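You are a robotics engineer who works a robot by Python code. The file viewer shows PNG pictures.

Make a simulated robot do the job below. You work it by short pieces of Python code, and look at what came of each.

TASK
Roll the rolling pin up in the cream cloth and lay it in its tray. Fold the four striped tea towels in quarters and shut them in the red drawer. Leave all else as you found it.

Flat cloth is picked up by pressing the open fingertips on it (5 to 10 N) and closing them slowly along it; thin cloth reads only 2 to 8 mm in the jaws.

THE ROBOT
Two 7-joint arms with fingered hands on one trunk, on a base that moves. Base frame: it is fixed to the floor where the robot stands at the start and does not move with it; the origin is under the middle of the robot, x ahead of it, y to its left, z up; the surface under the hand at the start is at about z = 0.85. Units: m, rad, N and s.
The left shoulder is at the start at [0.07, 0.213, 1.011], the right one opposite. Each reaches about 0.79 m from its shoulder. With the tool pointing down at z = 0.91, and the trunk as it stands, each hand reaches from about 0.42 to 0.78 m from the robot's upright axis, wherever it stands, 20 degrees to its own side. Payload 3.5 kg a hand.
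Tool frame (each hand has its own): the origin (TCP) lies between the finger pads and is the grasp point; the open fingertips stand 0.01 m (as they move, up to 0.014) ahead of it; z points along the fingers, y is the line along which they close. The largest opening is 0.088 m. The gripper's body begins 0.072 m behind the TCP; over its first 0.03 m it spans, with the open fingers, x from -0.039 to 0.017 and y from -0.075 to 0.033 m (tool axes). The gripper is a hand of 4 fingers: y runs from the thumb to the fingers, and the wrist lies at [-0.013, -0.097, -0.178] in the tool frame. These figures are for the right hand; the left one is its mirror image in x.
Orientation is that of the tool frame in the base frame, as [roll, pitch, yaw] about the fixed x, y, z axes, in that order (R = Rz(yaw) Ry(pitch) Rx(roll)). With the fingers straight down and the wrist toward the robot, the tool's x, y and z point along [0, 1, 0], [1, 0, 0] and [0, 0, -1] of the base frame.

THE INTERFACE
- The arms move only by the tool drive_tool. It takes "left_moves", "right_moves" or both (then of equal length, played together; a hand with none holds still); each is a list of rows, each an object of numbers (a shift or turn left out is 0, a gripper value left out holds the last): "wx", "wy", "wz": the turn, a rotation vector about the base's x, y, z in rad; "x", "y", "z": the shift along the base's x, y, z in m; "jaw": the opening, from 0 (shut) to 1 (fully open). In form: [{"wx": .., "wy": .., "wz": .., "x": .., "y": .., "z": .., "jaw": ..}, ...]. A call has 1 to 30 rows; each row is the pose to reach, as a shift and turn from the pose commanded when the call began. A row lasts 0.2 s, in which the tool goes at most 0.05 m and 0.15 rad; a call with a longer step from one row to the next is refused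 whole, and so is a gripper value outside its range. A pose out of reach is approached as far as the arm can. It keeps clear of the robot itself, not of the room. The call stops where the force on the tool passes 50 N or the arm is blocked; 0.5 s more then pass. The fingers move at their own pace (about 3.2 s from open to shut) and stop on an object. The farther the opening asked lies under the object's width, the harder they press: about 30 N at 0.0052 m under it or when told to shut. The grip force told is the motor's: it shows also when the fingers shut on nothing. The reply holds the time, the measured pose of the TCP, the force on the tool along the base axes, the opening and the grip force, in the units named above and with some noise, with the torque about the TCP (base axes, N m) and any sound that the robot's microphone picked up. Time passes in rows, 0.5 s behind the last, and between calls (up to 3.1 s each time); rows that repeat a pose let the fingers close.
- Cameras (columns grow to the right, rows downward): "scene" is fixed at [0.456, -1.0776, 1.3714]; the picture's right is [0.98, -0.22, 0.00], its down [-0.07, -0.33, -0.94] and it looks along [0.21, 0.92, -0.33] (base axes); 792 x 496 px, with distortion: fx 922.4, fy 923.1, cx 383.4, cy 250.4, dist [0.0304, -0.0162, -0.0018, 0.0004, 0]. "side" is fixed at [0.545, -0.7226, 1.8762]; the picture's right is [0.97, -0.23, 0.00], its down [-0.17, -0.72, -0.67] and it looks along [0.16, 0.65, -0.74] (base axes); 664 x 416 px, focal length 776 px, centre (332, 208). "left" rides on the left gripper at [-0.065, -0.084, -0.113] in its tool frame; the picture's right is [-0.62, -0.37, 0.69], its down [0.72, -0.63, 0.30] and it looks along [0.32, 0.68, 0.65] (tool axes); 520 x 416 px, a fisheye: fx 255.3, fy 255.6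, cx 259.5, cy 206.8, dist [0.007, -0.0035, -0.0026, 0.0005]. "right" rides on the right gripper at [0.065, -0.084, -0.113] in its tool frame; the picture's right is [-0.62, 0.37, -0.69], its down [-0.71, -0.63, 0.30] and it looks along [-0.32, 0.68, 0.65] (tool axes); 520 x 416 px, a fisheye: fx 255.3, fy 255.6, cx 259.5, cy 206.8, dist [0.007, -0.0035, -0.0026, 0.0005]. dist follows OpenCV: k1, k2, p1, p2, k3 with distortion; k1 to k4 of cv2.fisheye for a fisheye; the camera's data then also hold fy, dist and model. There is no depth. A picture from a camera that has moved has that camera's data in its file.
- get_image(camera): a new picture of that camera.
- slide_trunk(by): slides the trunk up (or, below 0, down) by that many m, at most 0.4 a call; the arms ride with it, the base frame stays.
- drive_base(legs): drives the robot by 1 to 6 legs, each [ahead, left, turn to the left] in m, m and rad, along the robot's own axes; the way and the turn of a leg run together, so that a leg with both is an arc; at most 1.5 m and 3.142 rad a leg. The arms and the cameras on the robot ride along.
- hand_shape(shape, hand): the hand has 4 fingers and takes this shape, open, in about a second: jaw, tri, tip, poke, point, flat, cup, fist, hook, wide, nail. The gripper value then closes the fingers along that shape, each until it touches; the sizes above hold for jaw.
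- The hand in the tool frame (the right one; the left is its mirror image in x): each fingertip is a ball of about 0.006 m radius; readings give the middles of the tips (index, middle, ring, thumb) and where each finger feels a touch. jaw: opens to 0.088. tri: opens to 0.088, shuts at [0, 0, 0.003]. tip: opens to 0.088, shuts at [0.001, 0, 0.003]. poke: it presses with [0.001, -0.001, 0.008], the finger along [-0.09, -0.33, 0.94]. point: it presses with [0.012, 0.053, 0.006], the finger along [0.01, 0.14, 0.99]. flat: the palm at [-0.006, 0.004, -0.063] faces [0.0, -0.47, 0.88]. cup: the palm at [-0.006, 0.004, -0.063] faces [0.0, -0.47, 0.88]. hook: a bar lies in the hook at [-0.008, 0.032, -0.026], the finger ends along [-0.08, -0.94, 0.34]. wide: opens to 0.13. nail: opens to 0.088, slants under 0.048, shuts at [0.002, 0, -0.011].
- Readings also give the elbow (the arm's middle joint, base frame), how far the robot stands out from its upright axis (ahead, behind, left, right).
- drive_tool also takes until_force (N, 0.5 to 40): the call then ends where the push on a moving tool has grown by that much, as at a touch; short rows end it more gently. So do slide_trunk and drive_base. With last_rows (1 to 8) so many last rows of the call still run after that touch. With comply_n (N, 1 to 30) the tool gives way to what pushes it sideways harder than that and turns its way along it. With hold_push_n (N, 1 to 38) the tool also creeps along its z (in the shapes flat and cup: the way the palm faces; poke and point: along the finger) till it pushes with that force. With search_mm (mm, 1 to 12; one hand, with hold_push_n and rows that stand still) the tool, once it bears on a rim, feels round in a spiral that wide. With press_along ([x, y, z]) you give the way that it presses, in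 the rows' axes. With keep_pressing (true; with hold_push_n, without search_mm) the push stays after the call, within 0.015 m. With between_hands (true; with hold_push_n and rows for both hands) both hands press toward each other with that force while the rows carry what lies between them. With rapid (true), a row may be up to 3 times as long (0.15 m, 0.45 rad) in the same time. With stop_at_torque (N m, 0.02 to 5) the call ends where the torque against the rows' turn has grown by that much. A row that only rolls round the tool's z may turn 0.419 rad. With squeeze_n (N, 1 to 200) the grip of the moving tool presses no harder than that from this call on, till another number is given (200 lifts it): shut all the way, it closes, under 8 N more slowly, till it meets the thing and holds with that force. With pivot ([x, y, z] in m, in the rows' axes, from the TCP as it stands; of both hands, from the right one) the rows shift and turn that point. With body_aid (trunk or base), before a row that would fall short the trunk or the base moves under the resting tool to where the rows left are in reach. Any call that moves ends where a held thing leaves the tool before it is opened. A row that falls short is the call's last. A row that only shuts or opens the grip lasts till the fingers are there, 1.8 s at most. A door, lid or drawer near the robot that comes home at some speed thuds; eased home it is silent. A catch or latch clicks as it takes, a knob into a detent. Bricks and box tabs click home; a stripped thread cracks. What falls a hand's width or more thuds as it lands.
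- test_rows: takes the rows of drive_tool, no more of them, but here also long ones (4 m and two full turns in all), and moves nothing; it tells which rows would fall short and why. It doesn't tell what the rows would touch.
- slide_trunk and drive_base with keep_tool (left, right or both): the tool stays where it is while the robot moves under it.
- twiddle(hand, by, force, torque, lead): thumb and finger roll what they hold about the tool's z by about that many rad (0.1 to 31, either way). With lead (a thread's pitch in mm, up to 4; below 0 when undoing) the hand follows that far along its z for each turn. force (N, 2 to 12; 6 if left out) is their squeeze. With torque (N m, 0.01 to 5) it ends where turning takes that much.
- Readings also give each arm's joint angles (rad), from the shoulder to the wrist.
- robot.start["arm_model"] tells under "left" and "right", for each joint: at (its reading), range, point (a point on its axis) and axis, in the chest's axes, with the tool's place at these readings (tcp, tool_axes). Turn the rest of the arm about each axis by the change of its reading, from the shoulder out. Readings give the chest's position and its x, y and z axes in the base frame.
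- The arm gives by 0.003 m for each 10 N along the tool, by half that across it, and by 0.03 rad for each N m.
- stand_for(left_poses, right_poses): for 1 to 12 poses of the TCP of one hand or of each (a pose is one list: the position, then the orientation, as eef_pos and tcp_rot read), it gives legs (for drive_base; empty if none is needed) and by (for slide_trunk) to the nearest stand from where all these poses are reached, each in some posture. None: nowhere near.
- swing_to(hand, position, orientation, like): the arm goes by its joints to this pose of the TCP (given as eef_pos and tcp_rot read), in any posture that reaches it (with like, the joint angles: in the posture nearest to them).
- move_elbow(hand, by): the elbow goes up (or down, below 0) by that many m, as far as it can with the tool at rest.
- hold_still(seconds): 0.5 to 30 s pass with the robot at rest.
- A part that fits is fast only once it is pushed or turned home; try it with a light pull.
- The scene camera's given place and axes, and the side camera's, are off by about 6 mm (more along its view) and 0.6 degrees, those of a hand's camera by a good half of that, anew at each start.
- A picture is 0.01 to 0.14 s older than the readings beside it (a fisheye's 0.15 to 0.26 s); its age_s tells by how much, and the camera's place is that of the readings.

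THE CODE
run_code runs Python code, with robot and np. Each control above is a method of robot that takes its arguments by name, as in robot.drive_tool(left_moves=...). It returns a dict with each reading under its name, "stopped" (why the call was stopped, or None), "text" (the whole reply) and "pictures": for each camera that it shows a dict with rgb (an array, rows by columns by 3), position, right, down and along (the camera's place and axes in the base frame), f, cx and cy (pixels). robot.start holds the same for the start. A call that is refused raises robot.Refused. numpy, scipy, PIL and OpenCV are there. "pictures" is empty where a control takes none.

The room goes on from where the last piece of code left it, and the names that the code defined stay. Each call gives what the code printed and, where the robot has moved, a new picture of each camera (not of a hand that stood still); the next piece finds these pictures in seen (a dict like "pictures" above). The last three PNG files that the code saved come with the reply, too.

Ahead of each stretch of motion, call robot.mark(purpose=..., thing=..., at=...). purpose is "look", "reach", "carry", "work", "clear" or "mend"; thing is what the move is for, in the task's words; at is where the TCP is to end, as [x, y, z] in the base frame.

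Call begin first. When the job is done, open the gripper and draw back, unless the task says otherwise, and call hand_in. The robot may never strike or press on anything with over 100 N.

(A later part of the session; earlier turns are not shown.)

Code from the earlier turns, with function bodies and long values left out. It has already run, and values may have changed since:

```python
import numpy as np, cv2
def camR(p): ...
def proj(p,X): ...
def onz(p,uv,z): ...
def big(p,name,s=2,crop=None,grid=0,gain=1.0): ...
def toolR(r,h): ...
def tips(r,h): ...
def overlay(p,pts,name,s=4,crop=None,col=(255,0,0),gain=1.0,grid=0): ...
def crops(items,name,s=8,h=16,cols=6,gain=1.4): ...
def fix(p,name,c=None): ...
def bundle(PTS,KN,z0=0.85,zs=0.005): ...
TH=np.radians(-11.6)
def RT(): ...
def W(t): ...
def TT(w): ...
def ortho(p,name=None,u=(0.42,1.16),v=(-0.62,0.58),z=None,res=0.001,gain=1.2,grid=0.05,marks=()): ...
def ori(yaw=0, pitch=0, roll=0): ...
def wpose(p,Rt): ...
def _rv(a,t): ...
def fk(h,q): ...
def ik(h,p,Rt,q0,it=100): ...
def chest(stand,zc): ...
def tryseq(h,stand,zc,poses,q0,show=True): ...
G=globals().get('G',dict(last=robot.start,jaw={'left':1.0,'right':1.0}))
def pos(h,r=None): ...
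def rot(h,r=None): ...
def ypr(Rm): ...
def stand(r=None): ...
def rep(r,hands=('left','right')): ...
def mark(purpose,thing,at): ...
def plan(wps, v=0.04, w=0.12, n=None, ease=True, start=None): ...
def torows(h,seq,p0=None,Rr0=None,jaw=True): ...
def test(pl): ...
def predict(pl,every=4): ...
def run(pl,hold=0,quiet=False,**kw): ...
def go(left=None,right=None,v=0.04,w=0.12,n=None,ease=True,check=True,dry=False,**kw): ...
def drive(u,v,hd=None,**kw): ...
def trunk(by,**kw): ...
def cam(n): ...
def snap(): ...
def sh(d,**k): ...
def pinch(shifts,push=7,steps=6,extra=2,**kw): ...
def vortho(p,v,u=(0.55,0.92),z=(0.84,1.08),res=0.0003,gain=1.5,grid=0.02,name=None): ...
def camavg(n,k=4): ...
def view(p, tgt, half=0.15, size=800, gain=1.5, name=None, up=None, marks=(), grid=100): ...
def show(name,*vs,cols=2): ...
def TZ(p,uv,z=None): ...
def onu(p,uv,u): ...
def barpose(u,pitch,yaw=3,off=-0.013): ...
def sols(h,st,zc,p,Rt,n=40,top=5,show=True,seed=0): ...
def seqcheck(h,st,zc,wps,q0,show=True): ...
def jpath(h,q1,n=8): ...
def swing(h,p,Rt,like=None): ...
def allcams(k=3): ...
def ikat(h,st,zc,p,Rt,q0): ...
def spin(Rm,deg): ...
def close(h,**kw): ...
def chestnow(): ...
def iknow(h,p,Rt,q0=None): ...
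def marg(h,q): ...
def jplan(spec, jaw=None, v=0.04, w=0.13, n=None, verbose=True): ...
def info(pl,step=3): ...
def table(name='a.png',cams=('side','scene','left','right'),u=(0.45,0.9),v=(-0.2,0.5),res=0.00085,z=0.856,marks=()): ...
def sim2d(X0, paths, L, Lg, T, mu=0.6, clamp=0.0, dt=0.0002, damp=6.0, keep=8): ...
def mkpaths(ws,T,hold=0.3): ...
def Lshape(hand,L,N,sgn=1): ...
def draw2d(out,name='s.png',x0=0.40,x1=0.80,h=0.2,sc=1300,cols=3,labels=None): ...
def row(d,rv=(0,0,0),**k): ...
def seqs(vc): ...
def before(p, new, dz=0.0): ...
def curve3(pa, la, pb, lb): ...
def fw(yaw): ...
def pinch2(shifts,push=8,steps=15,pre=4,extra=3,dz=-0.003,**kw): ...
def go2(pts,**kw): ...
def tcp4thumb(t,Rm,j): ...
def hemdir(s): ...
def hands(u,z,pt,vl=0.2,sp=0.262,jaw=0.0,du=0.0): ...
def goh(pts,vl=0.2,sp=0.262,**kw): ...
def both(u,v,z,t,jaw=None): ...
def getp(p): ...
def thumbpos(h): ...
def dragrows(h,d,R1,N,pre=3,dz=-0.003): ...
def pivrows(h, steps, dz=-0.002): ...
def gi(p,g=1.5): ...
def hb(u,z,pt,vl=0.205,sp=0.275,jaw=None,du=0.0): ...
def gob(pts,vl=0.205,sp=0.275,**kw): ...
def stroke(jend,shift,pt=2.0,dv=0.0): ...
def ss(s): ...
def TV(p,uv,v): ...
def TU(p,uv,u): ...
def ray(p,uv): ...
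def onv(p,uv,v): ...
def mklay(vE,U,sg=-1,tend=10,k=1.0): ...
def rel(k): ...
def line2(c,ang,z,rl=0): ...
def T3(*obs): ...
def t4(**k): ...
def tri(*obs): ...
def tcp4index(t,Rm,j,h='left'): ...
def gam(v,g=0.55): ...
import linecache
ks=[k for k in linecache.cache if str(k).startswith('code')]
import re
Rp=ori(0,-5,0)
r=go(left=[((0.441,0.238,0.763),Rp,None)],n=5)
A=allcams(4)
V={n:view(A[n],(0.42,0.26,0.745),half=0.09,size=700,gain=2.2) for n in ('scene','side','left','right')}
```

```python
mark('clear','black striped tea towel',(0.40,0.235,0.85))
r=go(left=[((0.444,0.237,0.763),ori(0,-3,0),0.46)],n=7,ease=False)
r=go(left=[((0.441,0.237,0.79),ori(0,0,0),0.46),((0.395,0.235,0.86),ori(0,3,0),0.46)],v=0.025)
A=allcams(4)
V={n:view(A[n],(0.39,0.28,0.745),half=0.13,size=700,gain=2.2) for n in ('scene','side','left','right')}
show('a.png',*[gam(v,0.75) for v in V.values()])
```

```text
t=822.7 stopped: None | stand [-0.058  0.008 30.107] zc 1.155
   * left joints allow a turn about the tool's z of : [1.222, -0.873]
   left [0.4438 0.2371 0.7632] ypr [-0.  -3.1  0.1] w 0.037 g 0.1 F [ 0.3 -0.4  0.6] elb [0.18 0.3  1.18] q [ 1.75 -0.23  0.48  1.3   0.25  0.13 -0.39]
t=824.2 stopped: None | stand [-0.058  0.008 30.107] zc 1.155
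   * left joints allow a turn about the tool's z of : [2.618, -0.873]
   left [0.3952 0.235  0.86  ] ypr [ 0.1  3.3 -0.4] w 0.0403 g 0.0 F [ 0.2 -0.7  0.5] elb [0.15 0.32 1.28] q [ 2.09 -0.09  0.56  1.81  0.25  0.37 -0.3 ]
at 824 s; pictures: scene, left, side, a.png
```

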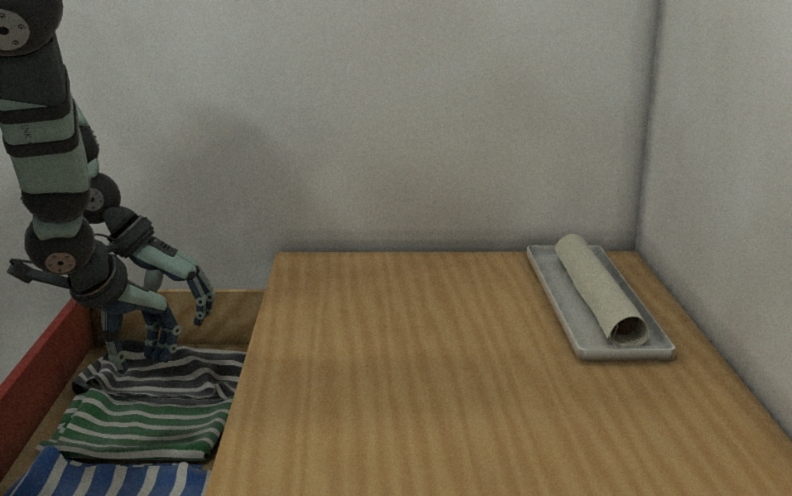

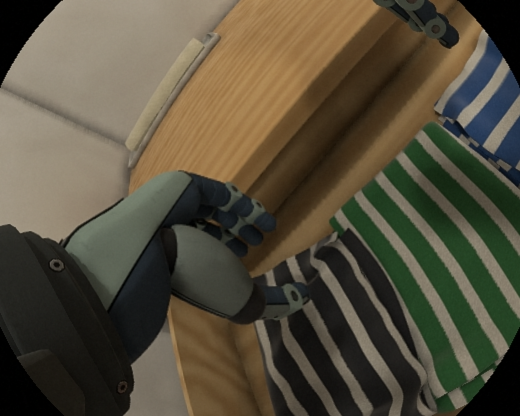

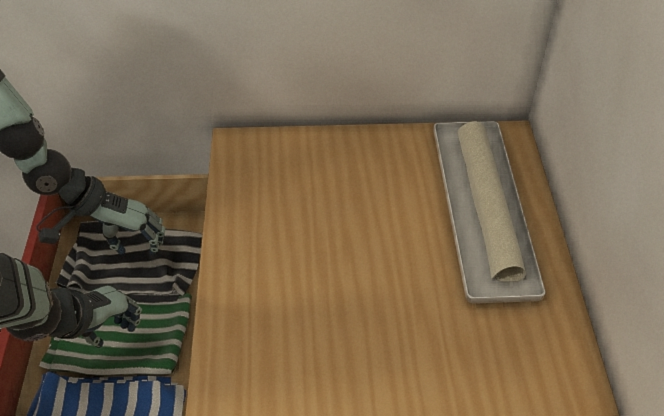

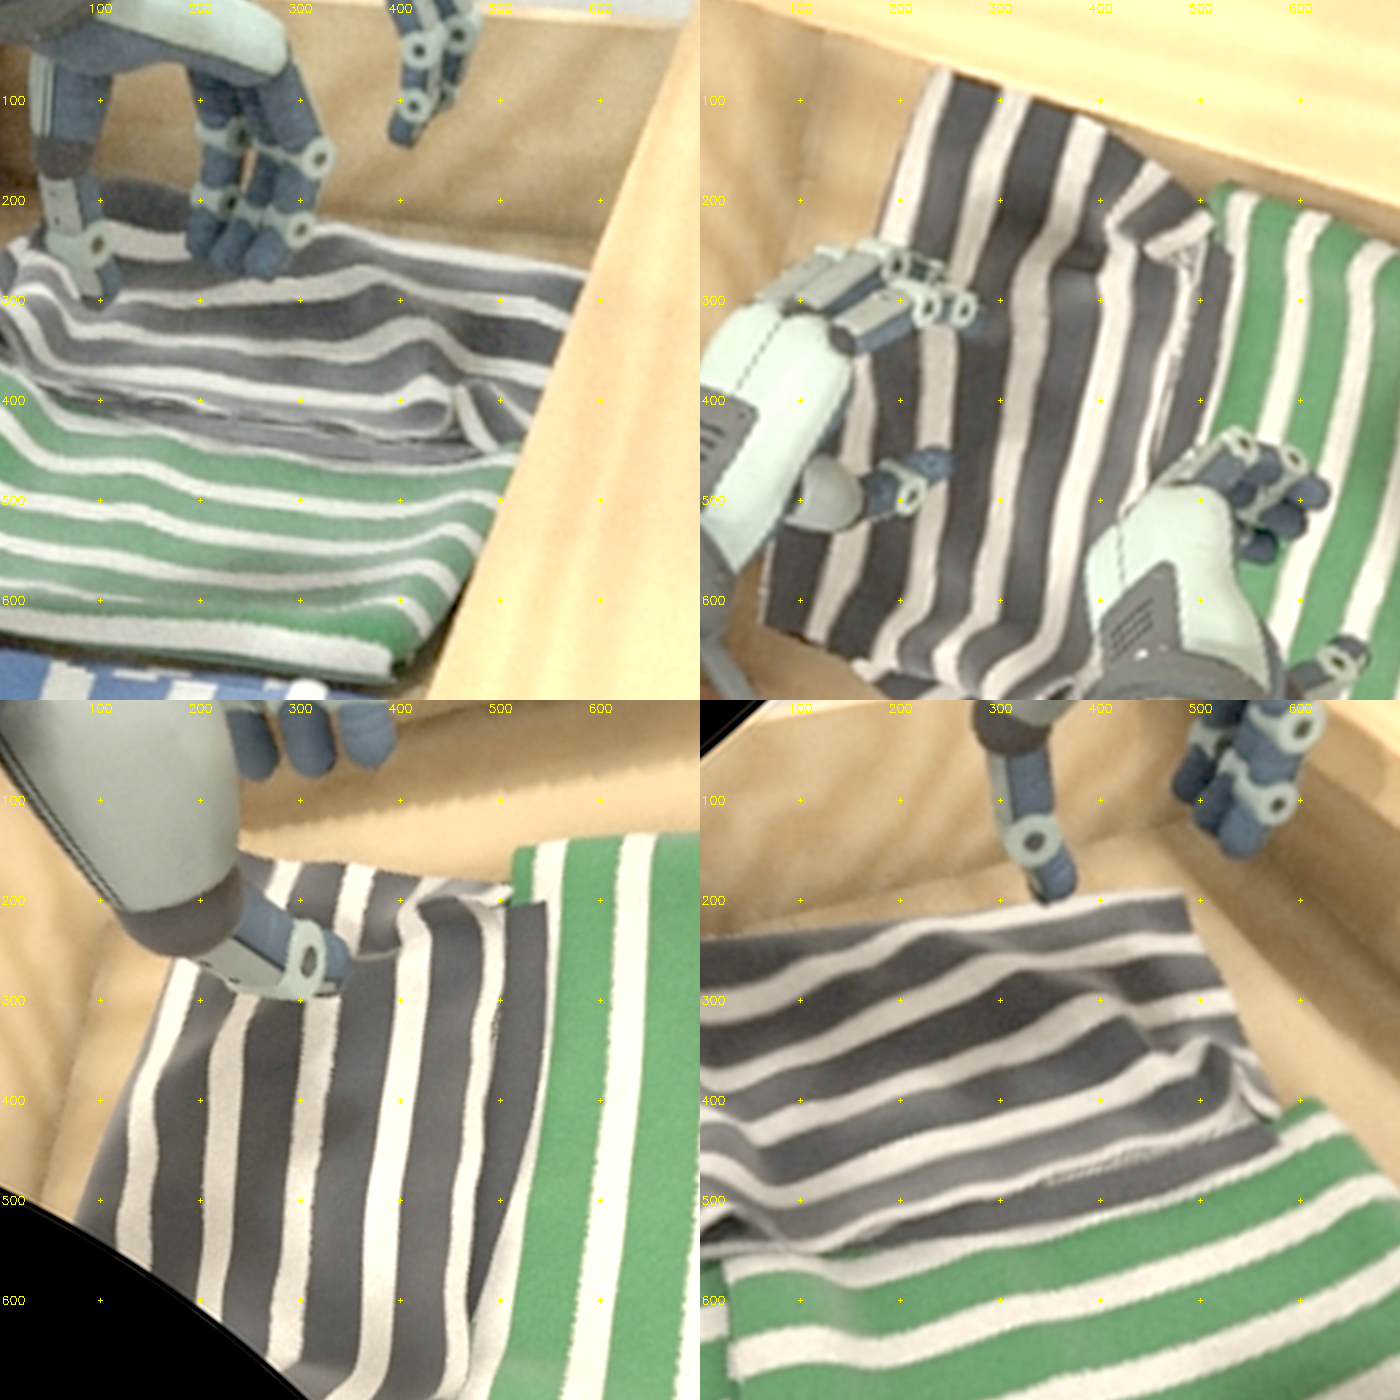

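```python
V={n:view(A[n],(0.43,0.24,0.745),half=0.05,size=700,gain=2.2) for n in ('scene','side','left','right')}
show('a.png',*[gam(v,0.7) for v in V.values()])
table('b.png',u=(0.18,0.52),v=(0.1,0.44),res=0.0005,z=0.742)
show('c.png',ortho(A['right'],None,u=(0.16,0.54),v=(-0.32,0.45),res=0.0006,z=0.742,gain=1.8),cols=1)
```

```text
at 824 s; pictures: a.png, b.png, c.png
```

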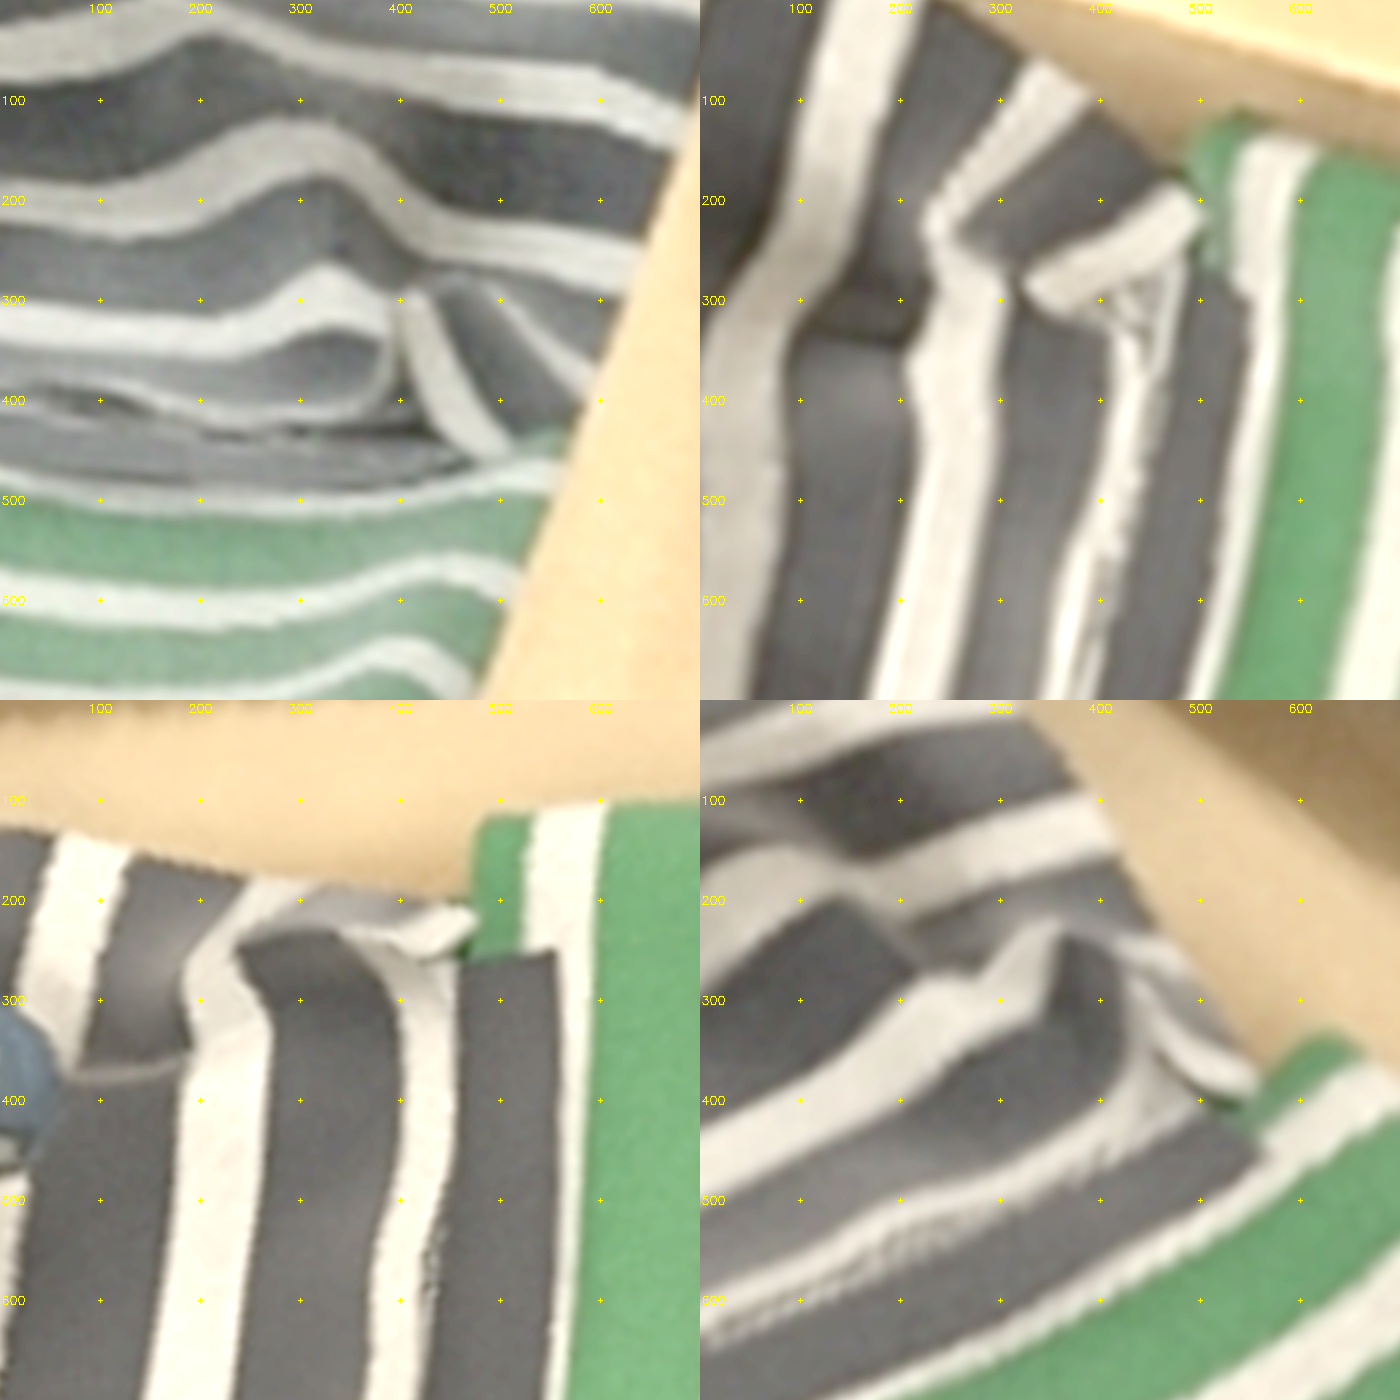

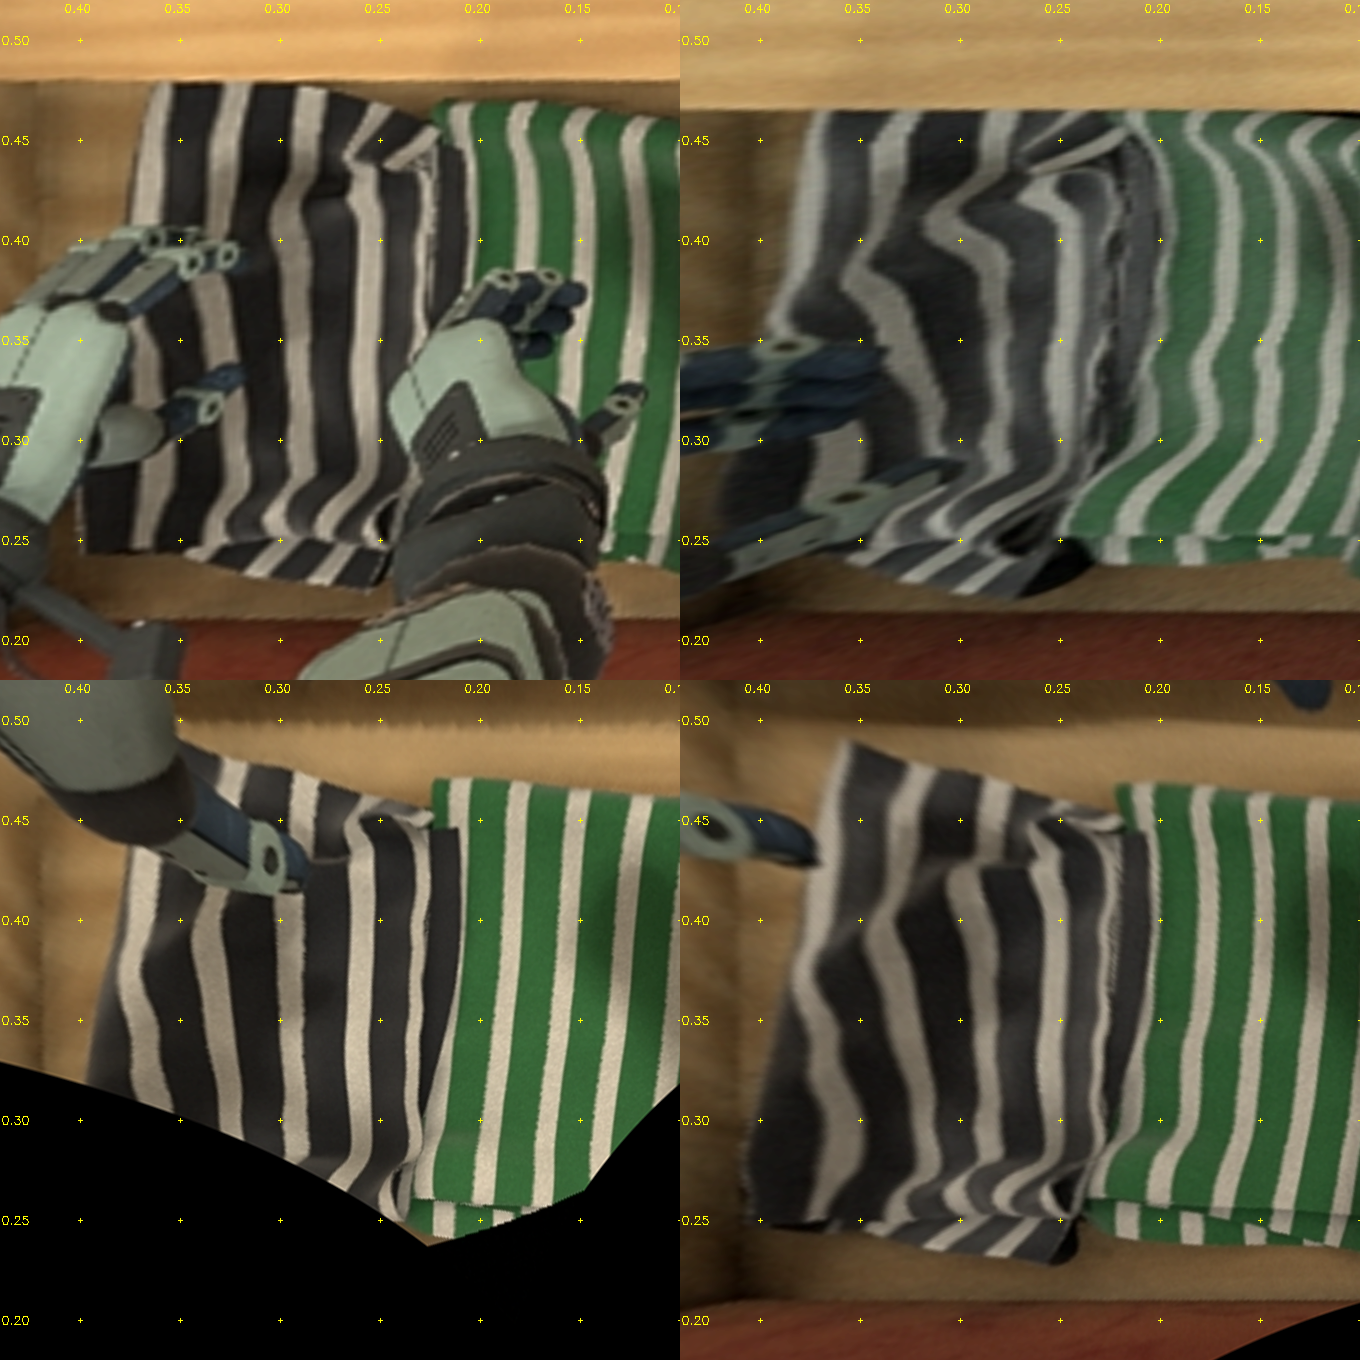

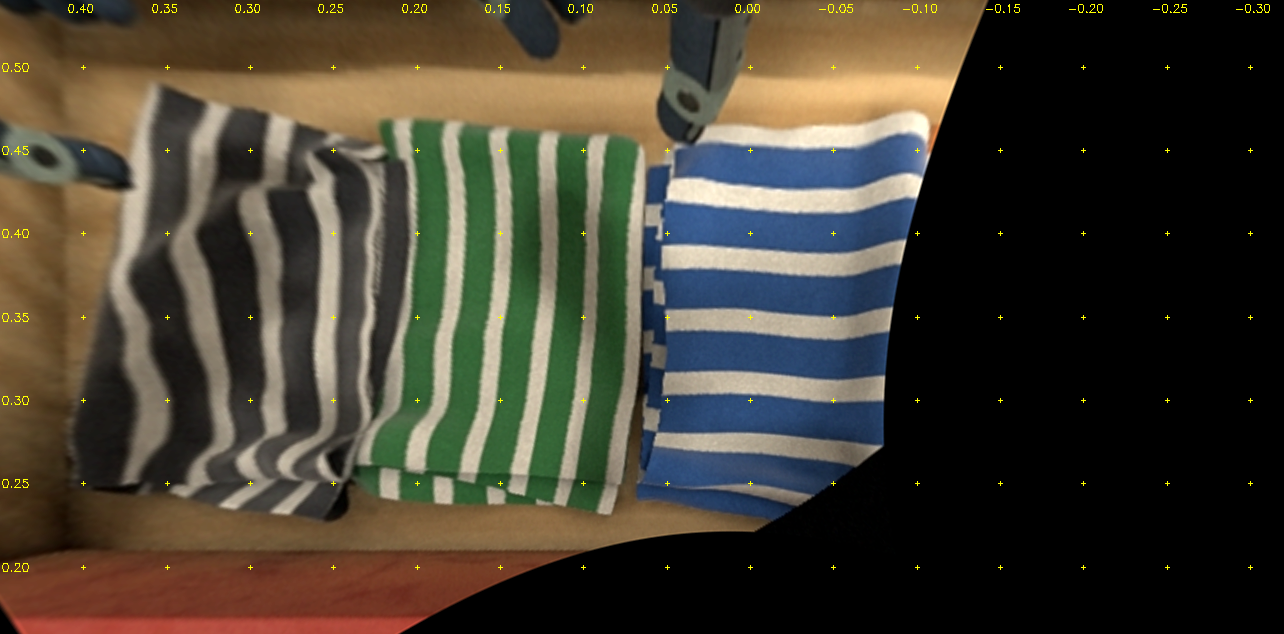

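```python
print(TT([0,0,0]), np.degrees(-TH))
print({k:v for k,v in G['last'].items() if k not in ('pictures','text') and 'joint' not in k and 'fingert' not in k})
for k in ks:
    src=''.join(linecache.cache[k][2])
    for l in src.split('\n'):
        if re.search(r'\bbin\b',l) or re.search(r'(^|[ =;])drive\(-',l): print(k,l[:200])
```

```text
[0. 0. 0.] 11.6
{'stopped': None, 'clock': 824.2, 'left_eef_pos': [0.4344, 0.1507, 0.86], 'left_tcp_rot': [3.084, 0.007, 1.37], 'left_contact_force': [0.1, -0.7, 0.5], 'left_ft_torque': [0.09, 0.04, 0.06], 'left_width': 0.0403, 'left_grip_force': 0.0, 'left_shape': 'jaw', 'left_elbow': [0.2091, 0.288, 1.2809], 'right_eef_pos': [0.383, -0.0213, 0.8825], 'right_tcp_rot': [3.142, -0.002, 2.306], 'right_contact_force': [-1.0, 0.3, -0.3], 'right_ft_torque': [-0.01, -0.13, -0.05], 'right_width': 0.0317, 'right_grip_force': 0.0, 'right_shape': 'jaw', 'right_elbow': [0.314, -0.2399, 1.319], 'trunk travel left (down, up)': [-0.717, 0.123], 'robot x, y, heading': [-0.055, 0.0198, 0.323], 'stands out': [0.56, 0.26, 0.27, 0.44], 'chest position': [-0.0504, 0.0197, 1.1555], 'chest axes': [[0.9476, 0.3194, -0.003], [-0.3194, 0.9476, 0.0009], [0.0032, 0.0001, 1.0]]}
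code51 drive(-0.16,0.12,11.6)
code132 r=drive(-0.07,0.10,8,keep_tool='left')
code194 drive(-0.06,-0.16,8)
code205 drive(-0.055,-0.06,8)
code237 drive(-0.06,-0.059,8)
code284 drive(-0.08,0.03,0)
at 824 s; pictures: none, as the robot has not moved
```

```python
cands=[]
for k,v in list(globals().items()):
    if isinstance(v,dict):
        if 'rgb' in v and 'position' in v and v['rgb'].shape[:2]==(416,520): cands.append((k,v))
        else:
            for kk,vv in v.items():
                if isinstance(vv,dict) and 'rgb' in vv and 'position' in vv and vv['rgb'].shape[:2]==(416,520): cands.append((k+'.'+str(kk),vv))
                elif kk=='pictures' and isinstance(vv,dict):
                    for k3,v3 in vv.items():
                        if v3['rgb'].shape[:2]==(416,520): cands.append((k+'.pic.'+k3,v3))
for n,v in cands: print(n,TT(v['position']).round(2),TT(v['along']).round(2))
import os; print(os.listdir('.'))
```

```text
seen.right [0.28 0.03 1.  ] [ 0.67  0.36 -0.65]
seen.left [0.31 0.17 0.97] [ 0.72  0.32 -0.61]
RAW1.right [0.66 0.03 1.09] [ 0.74 -0.18 -0.65]
RAW1.left [0.64 0.27 1.04] [ 0.61  0.46 -0.65]
RA [ 0.67 -0.06  1.15] [ 0.74 -0.32 -0.59]
R0c [ 0.4  -0.08  1.03] [ 0.74 -0.18 -0.65]
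LC [0.58 0.22 0.93] [ 0.63 -0.77 -0.06]
RC [ 0.55 -0.15  1.14] [ 0.79  0.3  -0.53]
A.left [0.31 0.17 0.97] [ 0.72  0.32 -0.61]
A.right [0.28 0.03 0.99] [ 0.66  0.36 -0.66]
Aold.left [0.59 0.1  1.45] [ 0.93  0.17 -0.34]
Aold.right [ 0.55 -0.15  1.14] [ 0.79  0.3  -0.53]
GA [ 0.49 -0.12  1.09] [ 0.76 -0.05 -0.65]
rr.pic.left [ 0.51 -0.11  0.97] [ 0.78 -0.03 -0.63]
['now.json', '.link', '.new', 'a.png', '.mark', 'c.png', 's.png', '.shown', 'lib.py', 'printed.txt', 'pics', 'b.png']
at 824 s; pictures: none, as the robot has not moved
```

```python
import json, glob
from PIL import Image
js=glob.glob('pics/*_left.json')+glob.glob('pics/*_right.json')
print(json.load(open(js[0])))
rows=[]
for f in js:
    j=json.load(open(f)); p=TT(j['position']); a=TT(j['along']); rr_=TT(j['right']); dn=TT(j['down'])
    d=np.array([-0.45,0.35,0.15])-p; d/=np.linalg.norm(d)
    rows.append((float(d@a),f,p.round(2),a.round(2)))
rows.sort(key=lambda x:-x[0])
for x in rows[:5]+rows[20:200:20]: print(x)
```

```text
{'position': [0.5123, -0.068, 1.1827], 'right': [-0.5338, 0.4878, -0.6908], 'down': [0.8271, 0.471, -0.3066], 'along': [0.1758, -0.735, -0.6549], 'f': 255.3, 'cx': 259.5, 'cy': 206.8, 'fy': 255.6, 'dist': [0.007, -0.0035, -0.0026, 0.0005], 'model': 'fisheye', 'age_s': 0.229}
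(0.7521157349224019, 'pics/283_right.json', array([ 0.67, -0.19,  1.  ]), array([-0.15,  0.74, -0.66]))
(0.7521157349224019, 'pics/290_right.json', array([ 0.67, -0.19,  1.  ]), array([-0.15,  0.74, -0.66]))
(0.7521157349224019, 'pics/291_right.json', array([ 0.67, -0.19,  1.  ]), array([-0.15,  0.74, -0.66]))
(0.7482739110834651, 'pics/272_right.json', array([ 0.66, -0.19,  1.  ]), array([-0.15,  0.74, -0.65]))
(0.7482739110834651, 'pics/269_right.json', array([ 0.66, -0.19,  1.  ]), array([-0.15,  0.74, -0.65]))
(0.5541664993641092, 'pics/847_right.json', array([ 0.35, -0.28,  1.03]), array([ 0.32,  0.68, -0.66]))
(0.46655241210608717, 'pics/326_right.json', array([ 0.53, -0.17,  0.97]), array([ 0.26,  0.72, -0.64]))
(0.4232106054526156, 'pics/2294_right.json', array([0.37, 0.22, 0.99]), array([ 0.33,  0.41, -0.85]))
(0.39399782902116925, 'pics/789_right.json', array([ 0.58, -0.03,  1.16]), array([ 0.33,  0.68, -0.66]))
(0.37713117225916254, 'pics/2394_left.json', array([0.2 , 0.18, 0.89]), array([ 0.44,  0.39, -0.81]))
(0.36147010209941344, 'pics/421_left.json', array([0.31, 0.44, 1.09]), array([ 0.32, -0.68, -0.66]))
(0.34904022309882804, 'pics/738_right.json', array([ 0.69, -0.06,  1.05]), array([ 0.3 ,  0.69, -0.65]))
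(0.3382037693463149, 'pics/2434_left.json', array([0.21, 0.17, 0.98]), array([ 0.52,  0.4 , -0.76]))
(0.32904591883196543, 'pics/2226_right.json', array([ 0.66, -0.13,  1.18]), array([ 0.4 ,  0.67, -0.63]))
at 824 s; pictures: none, as the robot has not moved
```

```python
def loadpic(f):
    j=json.load(open(f+'.json')); j={k:(np.array(v) if isinstance(v,list) else v) for k,v in j.items()}
    j['rgb']=np.array(Image.open(f+'.png').convert('RGB')); return j
Ps=[loadpic('pics/'+n) for n in ('283_right','847_right','2434_left','421_left')]
show('a.png',*[ortho(p,None,u=(-1.0,0.4),v=(-0.6,0.8),res=0.002,z=0.0,gain=1.6) for p in Ps])
im=np.vstack([np.hstack([Ps[0]['rgb'],Ps[1]['rgb']]),np.hstack([Ps[2]['rgb'],Ps[3]['rgb']])])
Image.fromarray(np.clip(im*1.5,0,255).astype(np.uint8)).save('b.png')
```

```text
at 824 s; pictures: a.png, b.png
```

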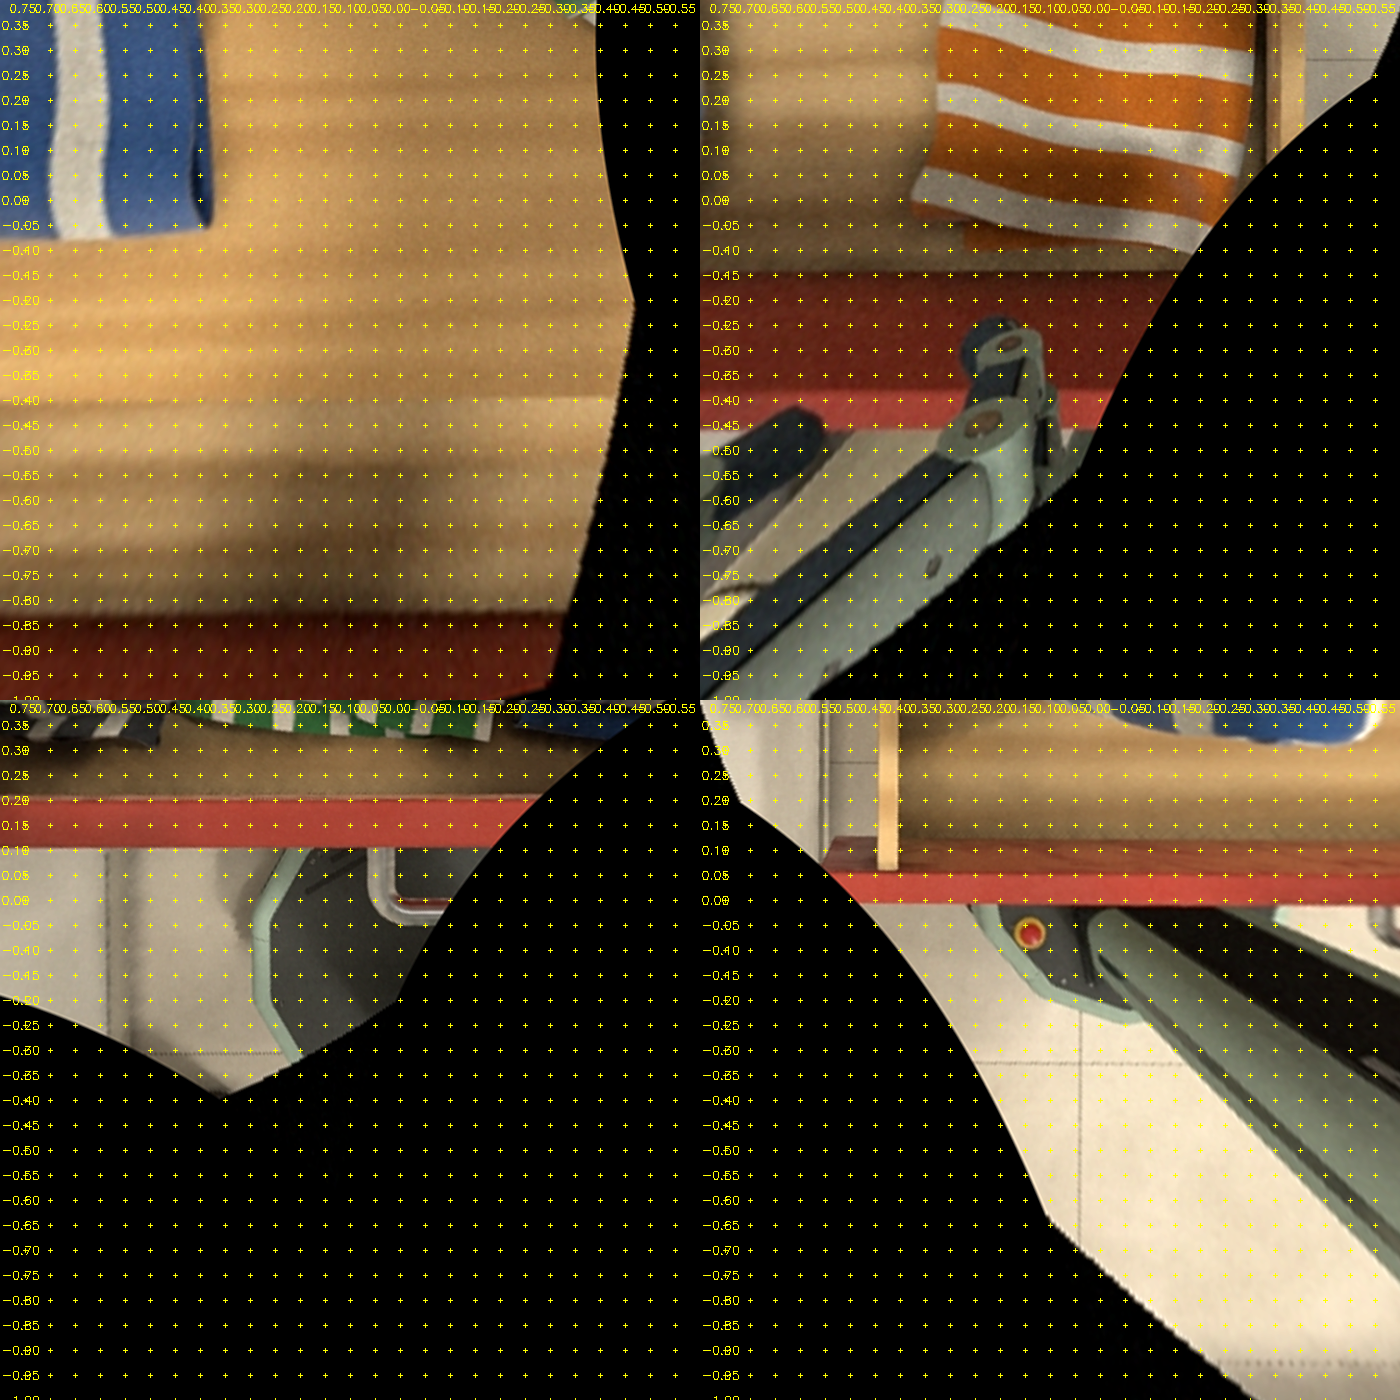

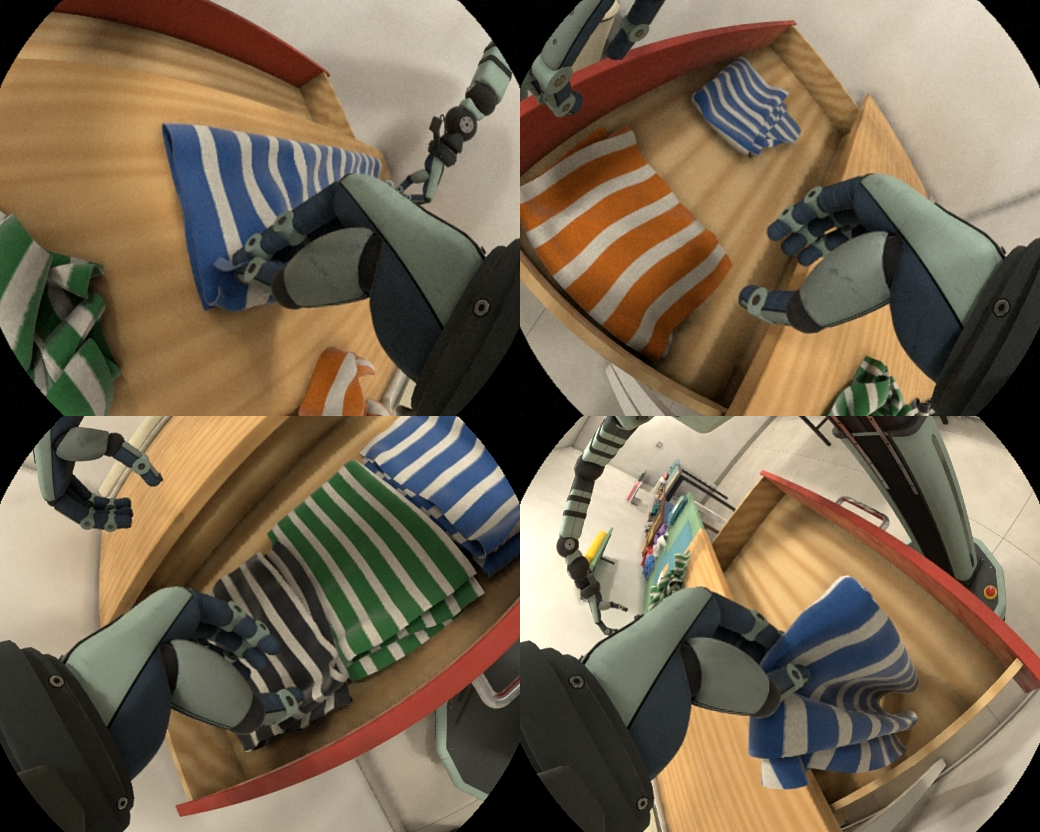

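```python
def cover(p,pts):
    n=0
    for q in pts:
        d=np.array(W(q))-p['position']; z=d@p['along']; x=d@p['right']; y=d@p['down']; th=np.arctan2(np.hypot(x,y),z); s=255*th/max(np.hypot(x,y),1e-9)
        if 0<259+s*x<520 and 0<207+s*y<416 and th<1.08:
            o=TT(p['position']); t=(o[2]-0.82)/(o[2]-q[2]); uu=o[0]+(q[0]-o[0])*t
            n+= uu<0.185
    return n
pts=[(u,v,0.0) for u in np.arange(-0.7,-0.3,0.05) for v in np.arange(0.1,0.55,0.05)]
rows=[]
for f in js:
    j=json.load(open(f)); j={k:(np.array(v) if isinstance(v,list) else v) for k,v in j.items()}
    rows.append((cover(j,pts),f[:-5],tuple(TT(j['position']).round(2))))
rows.sort(key=lambda x:-x[0]); sel=[]; seenp=set()
for x in rows:
    if x[2] not in seenp: seenp.add(x[2]); sel.append(x)
print(sel[:8],len(pts))
Ps=[loadpic(x[1]) for x in sel[:4]]
im=np.vstack([np.hstack([Ps[0]['rgb'],Ps[1]['rgb']]),np.hstack([Ps[2]['rgb'],Ps[3]['rgb']])])
Image.fromarray(np.clip(im*1.5,0,255).astype(np.uint8)).save('b.png')
show('a.png',*[ortho(p,None,u=(-0.9,0.1),v=(-0.35,0.65),res=0.0015,z=0.0,gain=1.5) for p in Ps])
```

```text
[(np.int64(65), 'pics/535_right', (np.float64(0.17), np.float64(-0.05), np.float64(0.93))), (np.int64(39), 'pics/803_right', (np.float64(0.37), np.float64(-0.08), np.float64(1.16))), (np.int64(38), 'pics/1606_left', (np.float64(0.21), np.float64(0.27), np.float64(0.99))), (np.int64(33), 'pics/487_right', (np.float64(0.24), np.float64(-0.02), np.float64(1.11))), (np.int64(32), 'pics/846_right', (np.float64(0.35), np.float64(-0.28), np.float64(1.03))), (np.int64(21), 'pics/2250_right', (np.float64(0.37), np.float64(0.14), np.float64(1.11))), (np.int64(19), 'pics/1113_right', (np.float64(0.37), np.float64(0.07), np.float64(1.15))), (np.int64(16), 'pics/813_left', (np.float64(0.2),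 np.float64(-0.01), np.float64(1.02)))] 72
at 824 s; pictures: b.png, a.png
```

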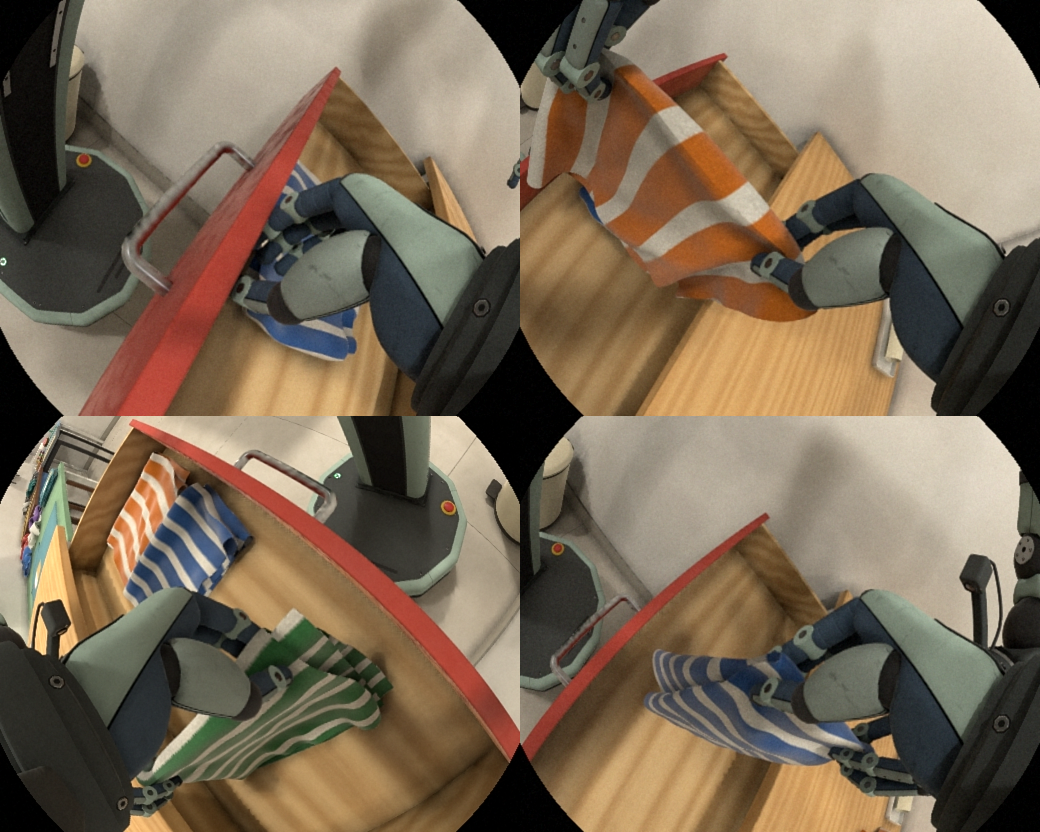

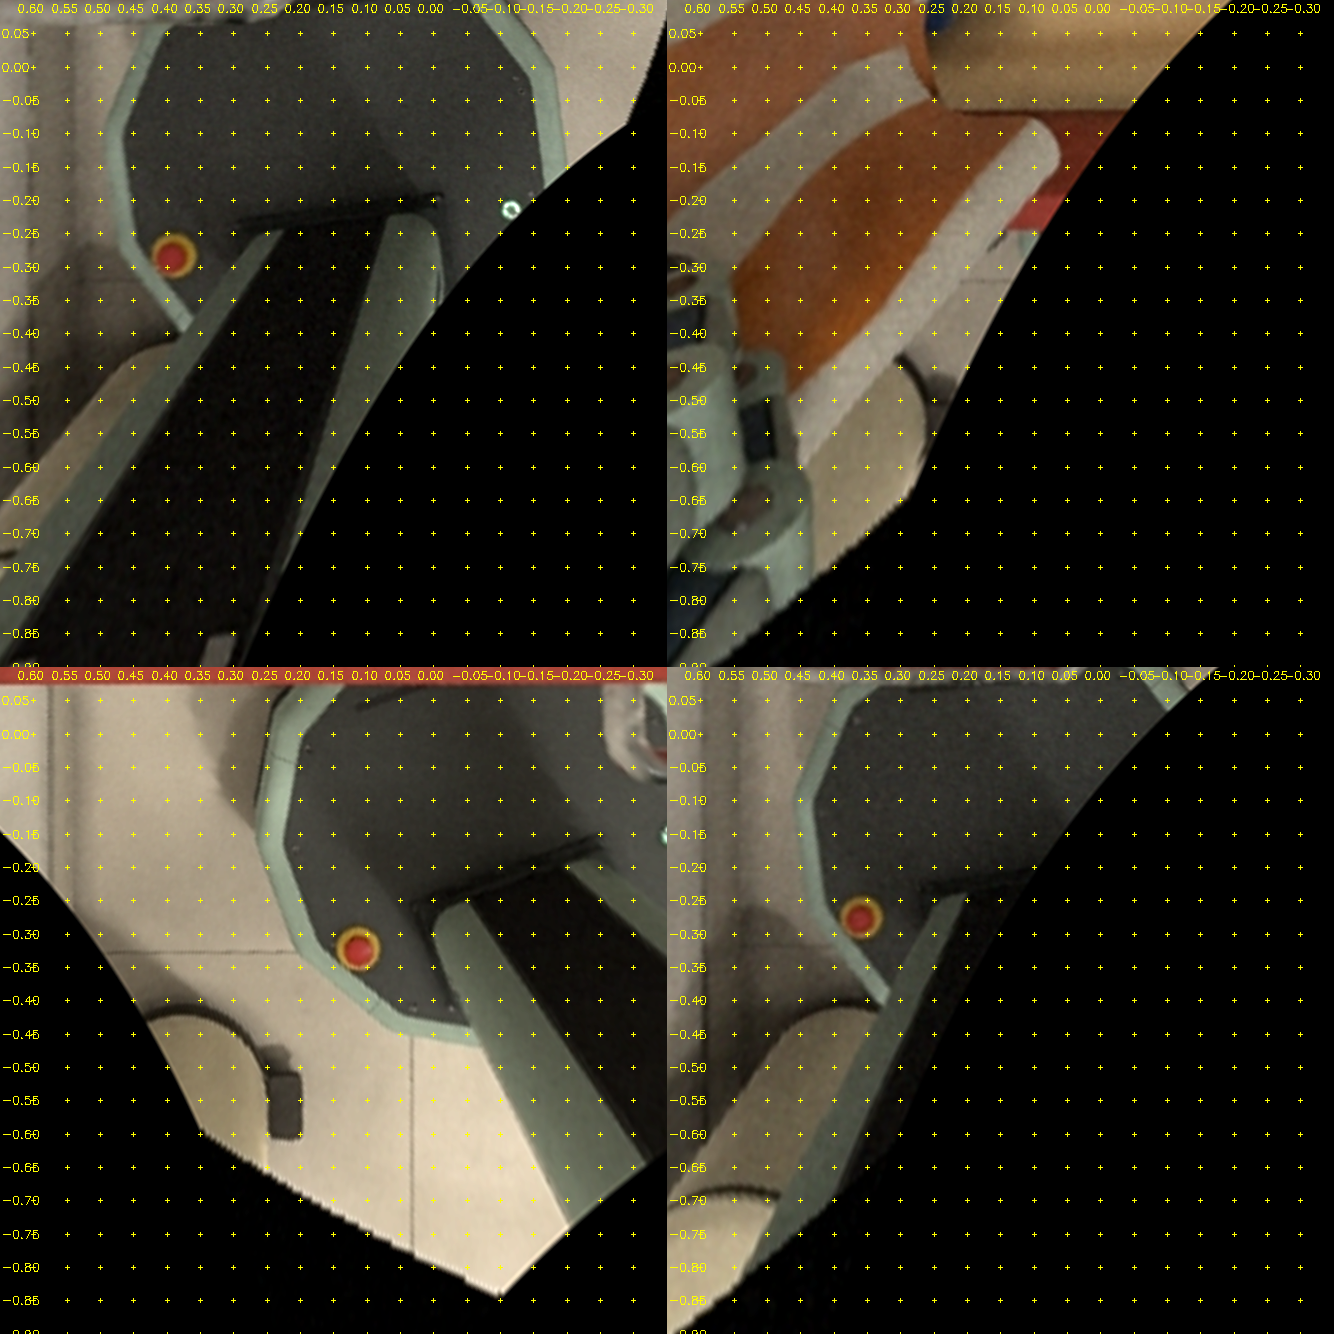

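```python
def ride(h,new):
    s=stand(); a=np.radians(new[2]-s[2]); Rz=np.array([[np.cos(a),-np.sin(a),0],[np.sin(a),np.cos(a),0],[0,0,1]])
    return Rz@(pos(h)-np.array([s[0],s[1],0]))+np.array([new[0],new[1],0]), Rz@rot(h)
def chk(st,zc,wps,h='left'):
    pc,Rc=chest(st,zc); q=np.array(G['last'][h+'_joint angles']); return seqcheck(h,st,zc,wps,q)
for st in [(-0.2,-0.05,15),(-0.25,-0.06,15),(-0.22,-0.1,15),(-0.22,-0.06,8),(-0.25,-0.1,20),(-0.18,-0.12,20)]:
    print(ride('left',st)[0].round(2),ride('right',st)[0].round(2),'pedal gap %.2f'%(np.hypot(st[0]+0.48,st[1]-0.195)-0.27))
    for zc in (1.155,):
        chk(st,zc,[((0.14,0.06,0.85),ori(-5,10)),((0.115,0.065,0.752),ori(0,22)),((0.3,0.065,0.751),ori(0,30)),((0.472,0.065,0.75),ori(0,36)),((0.38,0.065,0.79),ori(0,30))])
```

```text
[0.3  0.05 0.86] [ 0.23 -0.12  0.88] pedal gap 0.10
   left (-0.2, -0.05, 15) 1.155 err 0.0387 margin 0.04 (j2) elbow max v 0.29 end q [ 1.68 -0.29  0.37  1.41  0.32  0.91 -0.04] [0.11 0.15 1.16]
[0.25 0.04 0.86] [ 0.18 -0.13  0.88] pedal gap 0.07
   left (-0.25, -0.06, 15) 1.155 err 0.0641 margin 0.04 (j2) elbow max v 0.23 end q [ 1.54 -0.13  0.55  1.16  0.13  0.77 -0.47] [0.05 0.19 1.12]
[0.28 0.   0.86] [ 0.21 -0.17  0.88] pedal gap 0.12
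   left (-0.22, -0.1, 15) 1.155 err 0.0002 margin 0.04 (j2) elbow max v 0.24 end q [ 1.7  -0.36  0.1   1.36  0.18  0.83  0.13] [0.08 0.09 1.16]
[ 0.29 -0.02  0.86] [ 0.2  -0.18  0.88] pedal gap 0.09
   left (-0.22, -0.06, 8) 1.155 err 0.0505 margin 0.04 (j2) elbow max v 0.17 end q [ 1.72 -0.36  0.12  1.45  0.38  0.88  0.33] [0.11 0.09 1.17]
[0.24 0.04 0.86] [ 0.19 -0.13  0.88] pedal gap 0.10
   left (-0.25, -0.1, 20) 1.155 err 0.0814 margin 0.04 (j2) elbow max v 0.18 end q [ 1.57 -0.26  0.34  1.07  0.07  0.66 -0.3 ] [0.04 0.14 1.13]
[0.31 0.02 0.86] [ 0.26 -0.15  0.88] pedal gap 0.16
   left (-0.18, -0.12, 20) 1.155 err 0.0002 margin 0.04 (j2) elbow max v 0.22 end q [ 1.73 -0.35  0.15  1.47  0.09  0.92 -0.  ] [0.11 0.1  1.17]
at 824 s; pictures: none, as the robot has not moved
```

```python
res_=[]
for su in (-0.14,-0.2,-0.26):
  for sv in (-0.1,-0.16,-0.22):
    for hd in (5,15,25):
      st=(su,sv,hd); p,Rm=ride('left',st)
      for yw in (0,):
        wps=[((0.135,0.07,0.85),ori(yw-3,10)),((0.118,0.07,0.752),ori(yw,20)),((0.3,0.07,0.751),ori(yw,27)),((0.472,0.07,0.75),ori(yw,32)),((0.38,0.07,0.79),ori(yw,28))]
        q,me,mm=seqcheck('left',st,1.155,wps,np.array(G['last']['left_joint angles']),show=False)
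        res_.append((round(mm,2),round(me,4),st,p.round(2),ypr(Rm).round(0)[0],ride('right',st)[0].round(2)))
res_.sort(key=lambda x:(x[1]>0.002,-x[0]))
for x in res_[:12]: print(x)
```

```text
(np.float64(0.1), np.float64(0.0001), (-0.2, -0.22, 15), array([ 0.3 , -0.12,  0.86]), np.float64(-15.0), array([ 0.23, -0.29,  0.88]))
(np.float64(0.04), np.float64(0.0006), (-0.14, -0.22, 25), array([ 0.33, -0.03,  0.86]), np.float64(-5.0), array([ 0.3 , -0.21,  0.88]))
(np.float64(0.04), np.float64(0.0002), (-0.2, -0.16, 15), array([ 0.3 , -0.06,  0.86]), np.float64(-15.0), array([ 0.23, -0.23,  0.88]))
(np.float64(0.04), np.float64(0.0002), (-0.26, -0.1, 5), array([ 0.25, -0.09,  0.86]), np.float64(-25.0), array([ 0.16, -0.24,  0.88]))
(np.float64(0.04), np.float64(0.0009), (-0.26, -0.16, 5), array([ 0.25, -0.15,  0.86]), np.float64(-25.0), array([ 0.16, -0.3 ,  0.88]))
(np.float64(0.17), np.float64(0.0094), (-0.26, -0.22, 5), array([ 0.25, -0.21,  0.86]), np.float64(-25.0), array([ 0.16, -0.36,  0.88]))
(np.float64(0.04), np.float64(0.065), (-0.14, -0.1, 5), array([ 0.37, -0.09,  0.86]), np.float64(-25.0), array([ 0.28, -0.24,  0.88]))
(np.float64(0.04), np.float64(0.0435), (-0.14, -0.1, 15), array([0.36, 0.  , 0.86]), np.float64(-15.0), array([ 0.29, -0.17,  0.88]))
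(np.float64(0.04), np.float64(0.0127), (-0.14, -0.1, 25), array([0.33, 0.09, 0.86]), np.float64(-5.0), array([ 0.3 , -0.09,  0.88]))
(np.float64(0.04), np.float64(0.0616), (-0.14, -0.16, 5), array([ 0.37, -0.15,  0.86]), np.float64(-25.0), array([ 0.28, -0.3 ,  0.88]))
(np.float64(0.04), np.float64(0.0397), (-0.14, -0.16, 15), array([ 0.36, -0.06,  0.86]), np.float64(-15.0), array([ 0.29, -0.23,  0.88]))
(np.float64(0.04), np.float64(0.0122), (-0.14, -0.16, 25), array([0.33, 0.03, 0.86]), np.float64(-5.0), array([ 0.3 , -0.15,  0.88]))
at 824 s; pictures: none, as the robot has not moved
```

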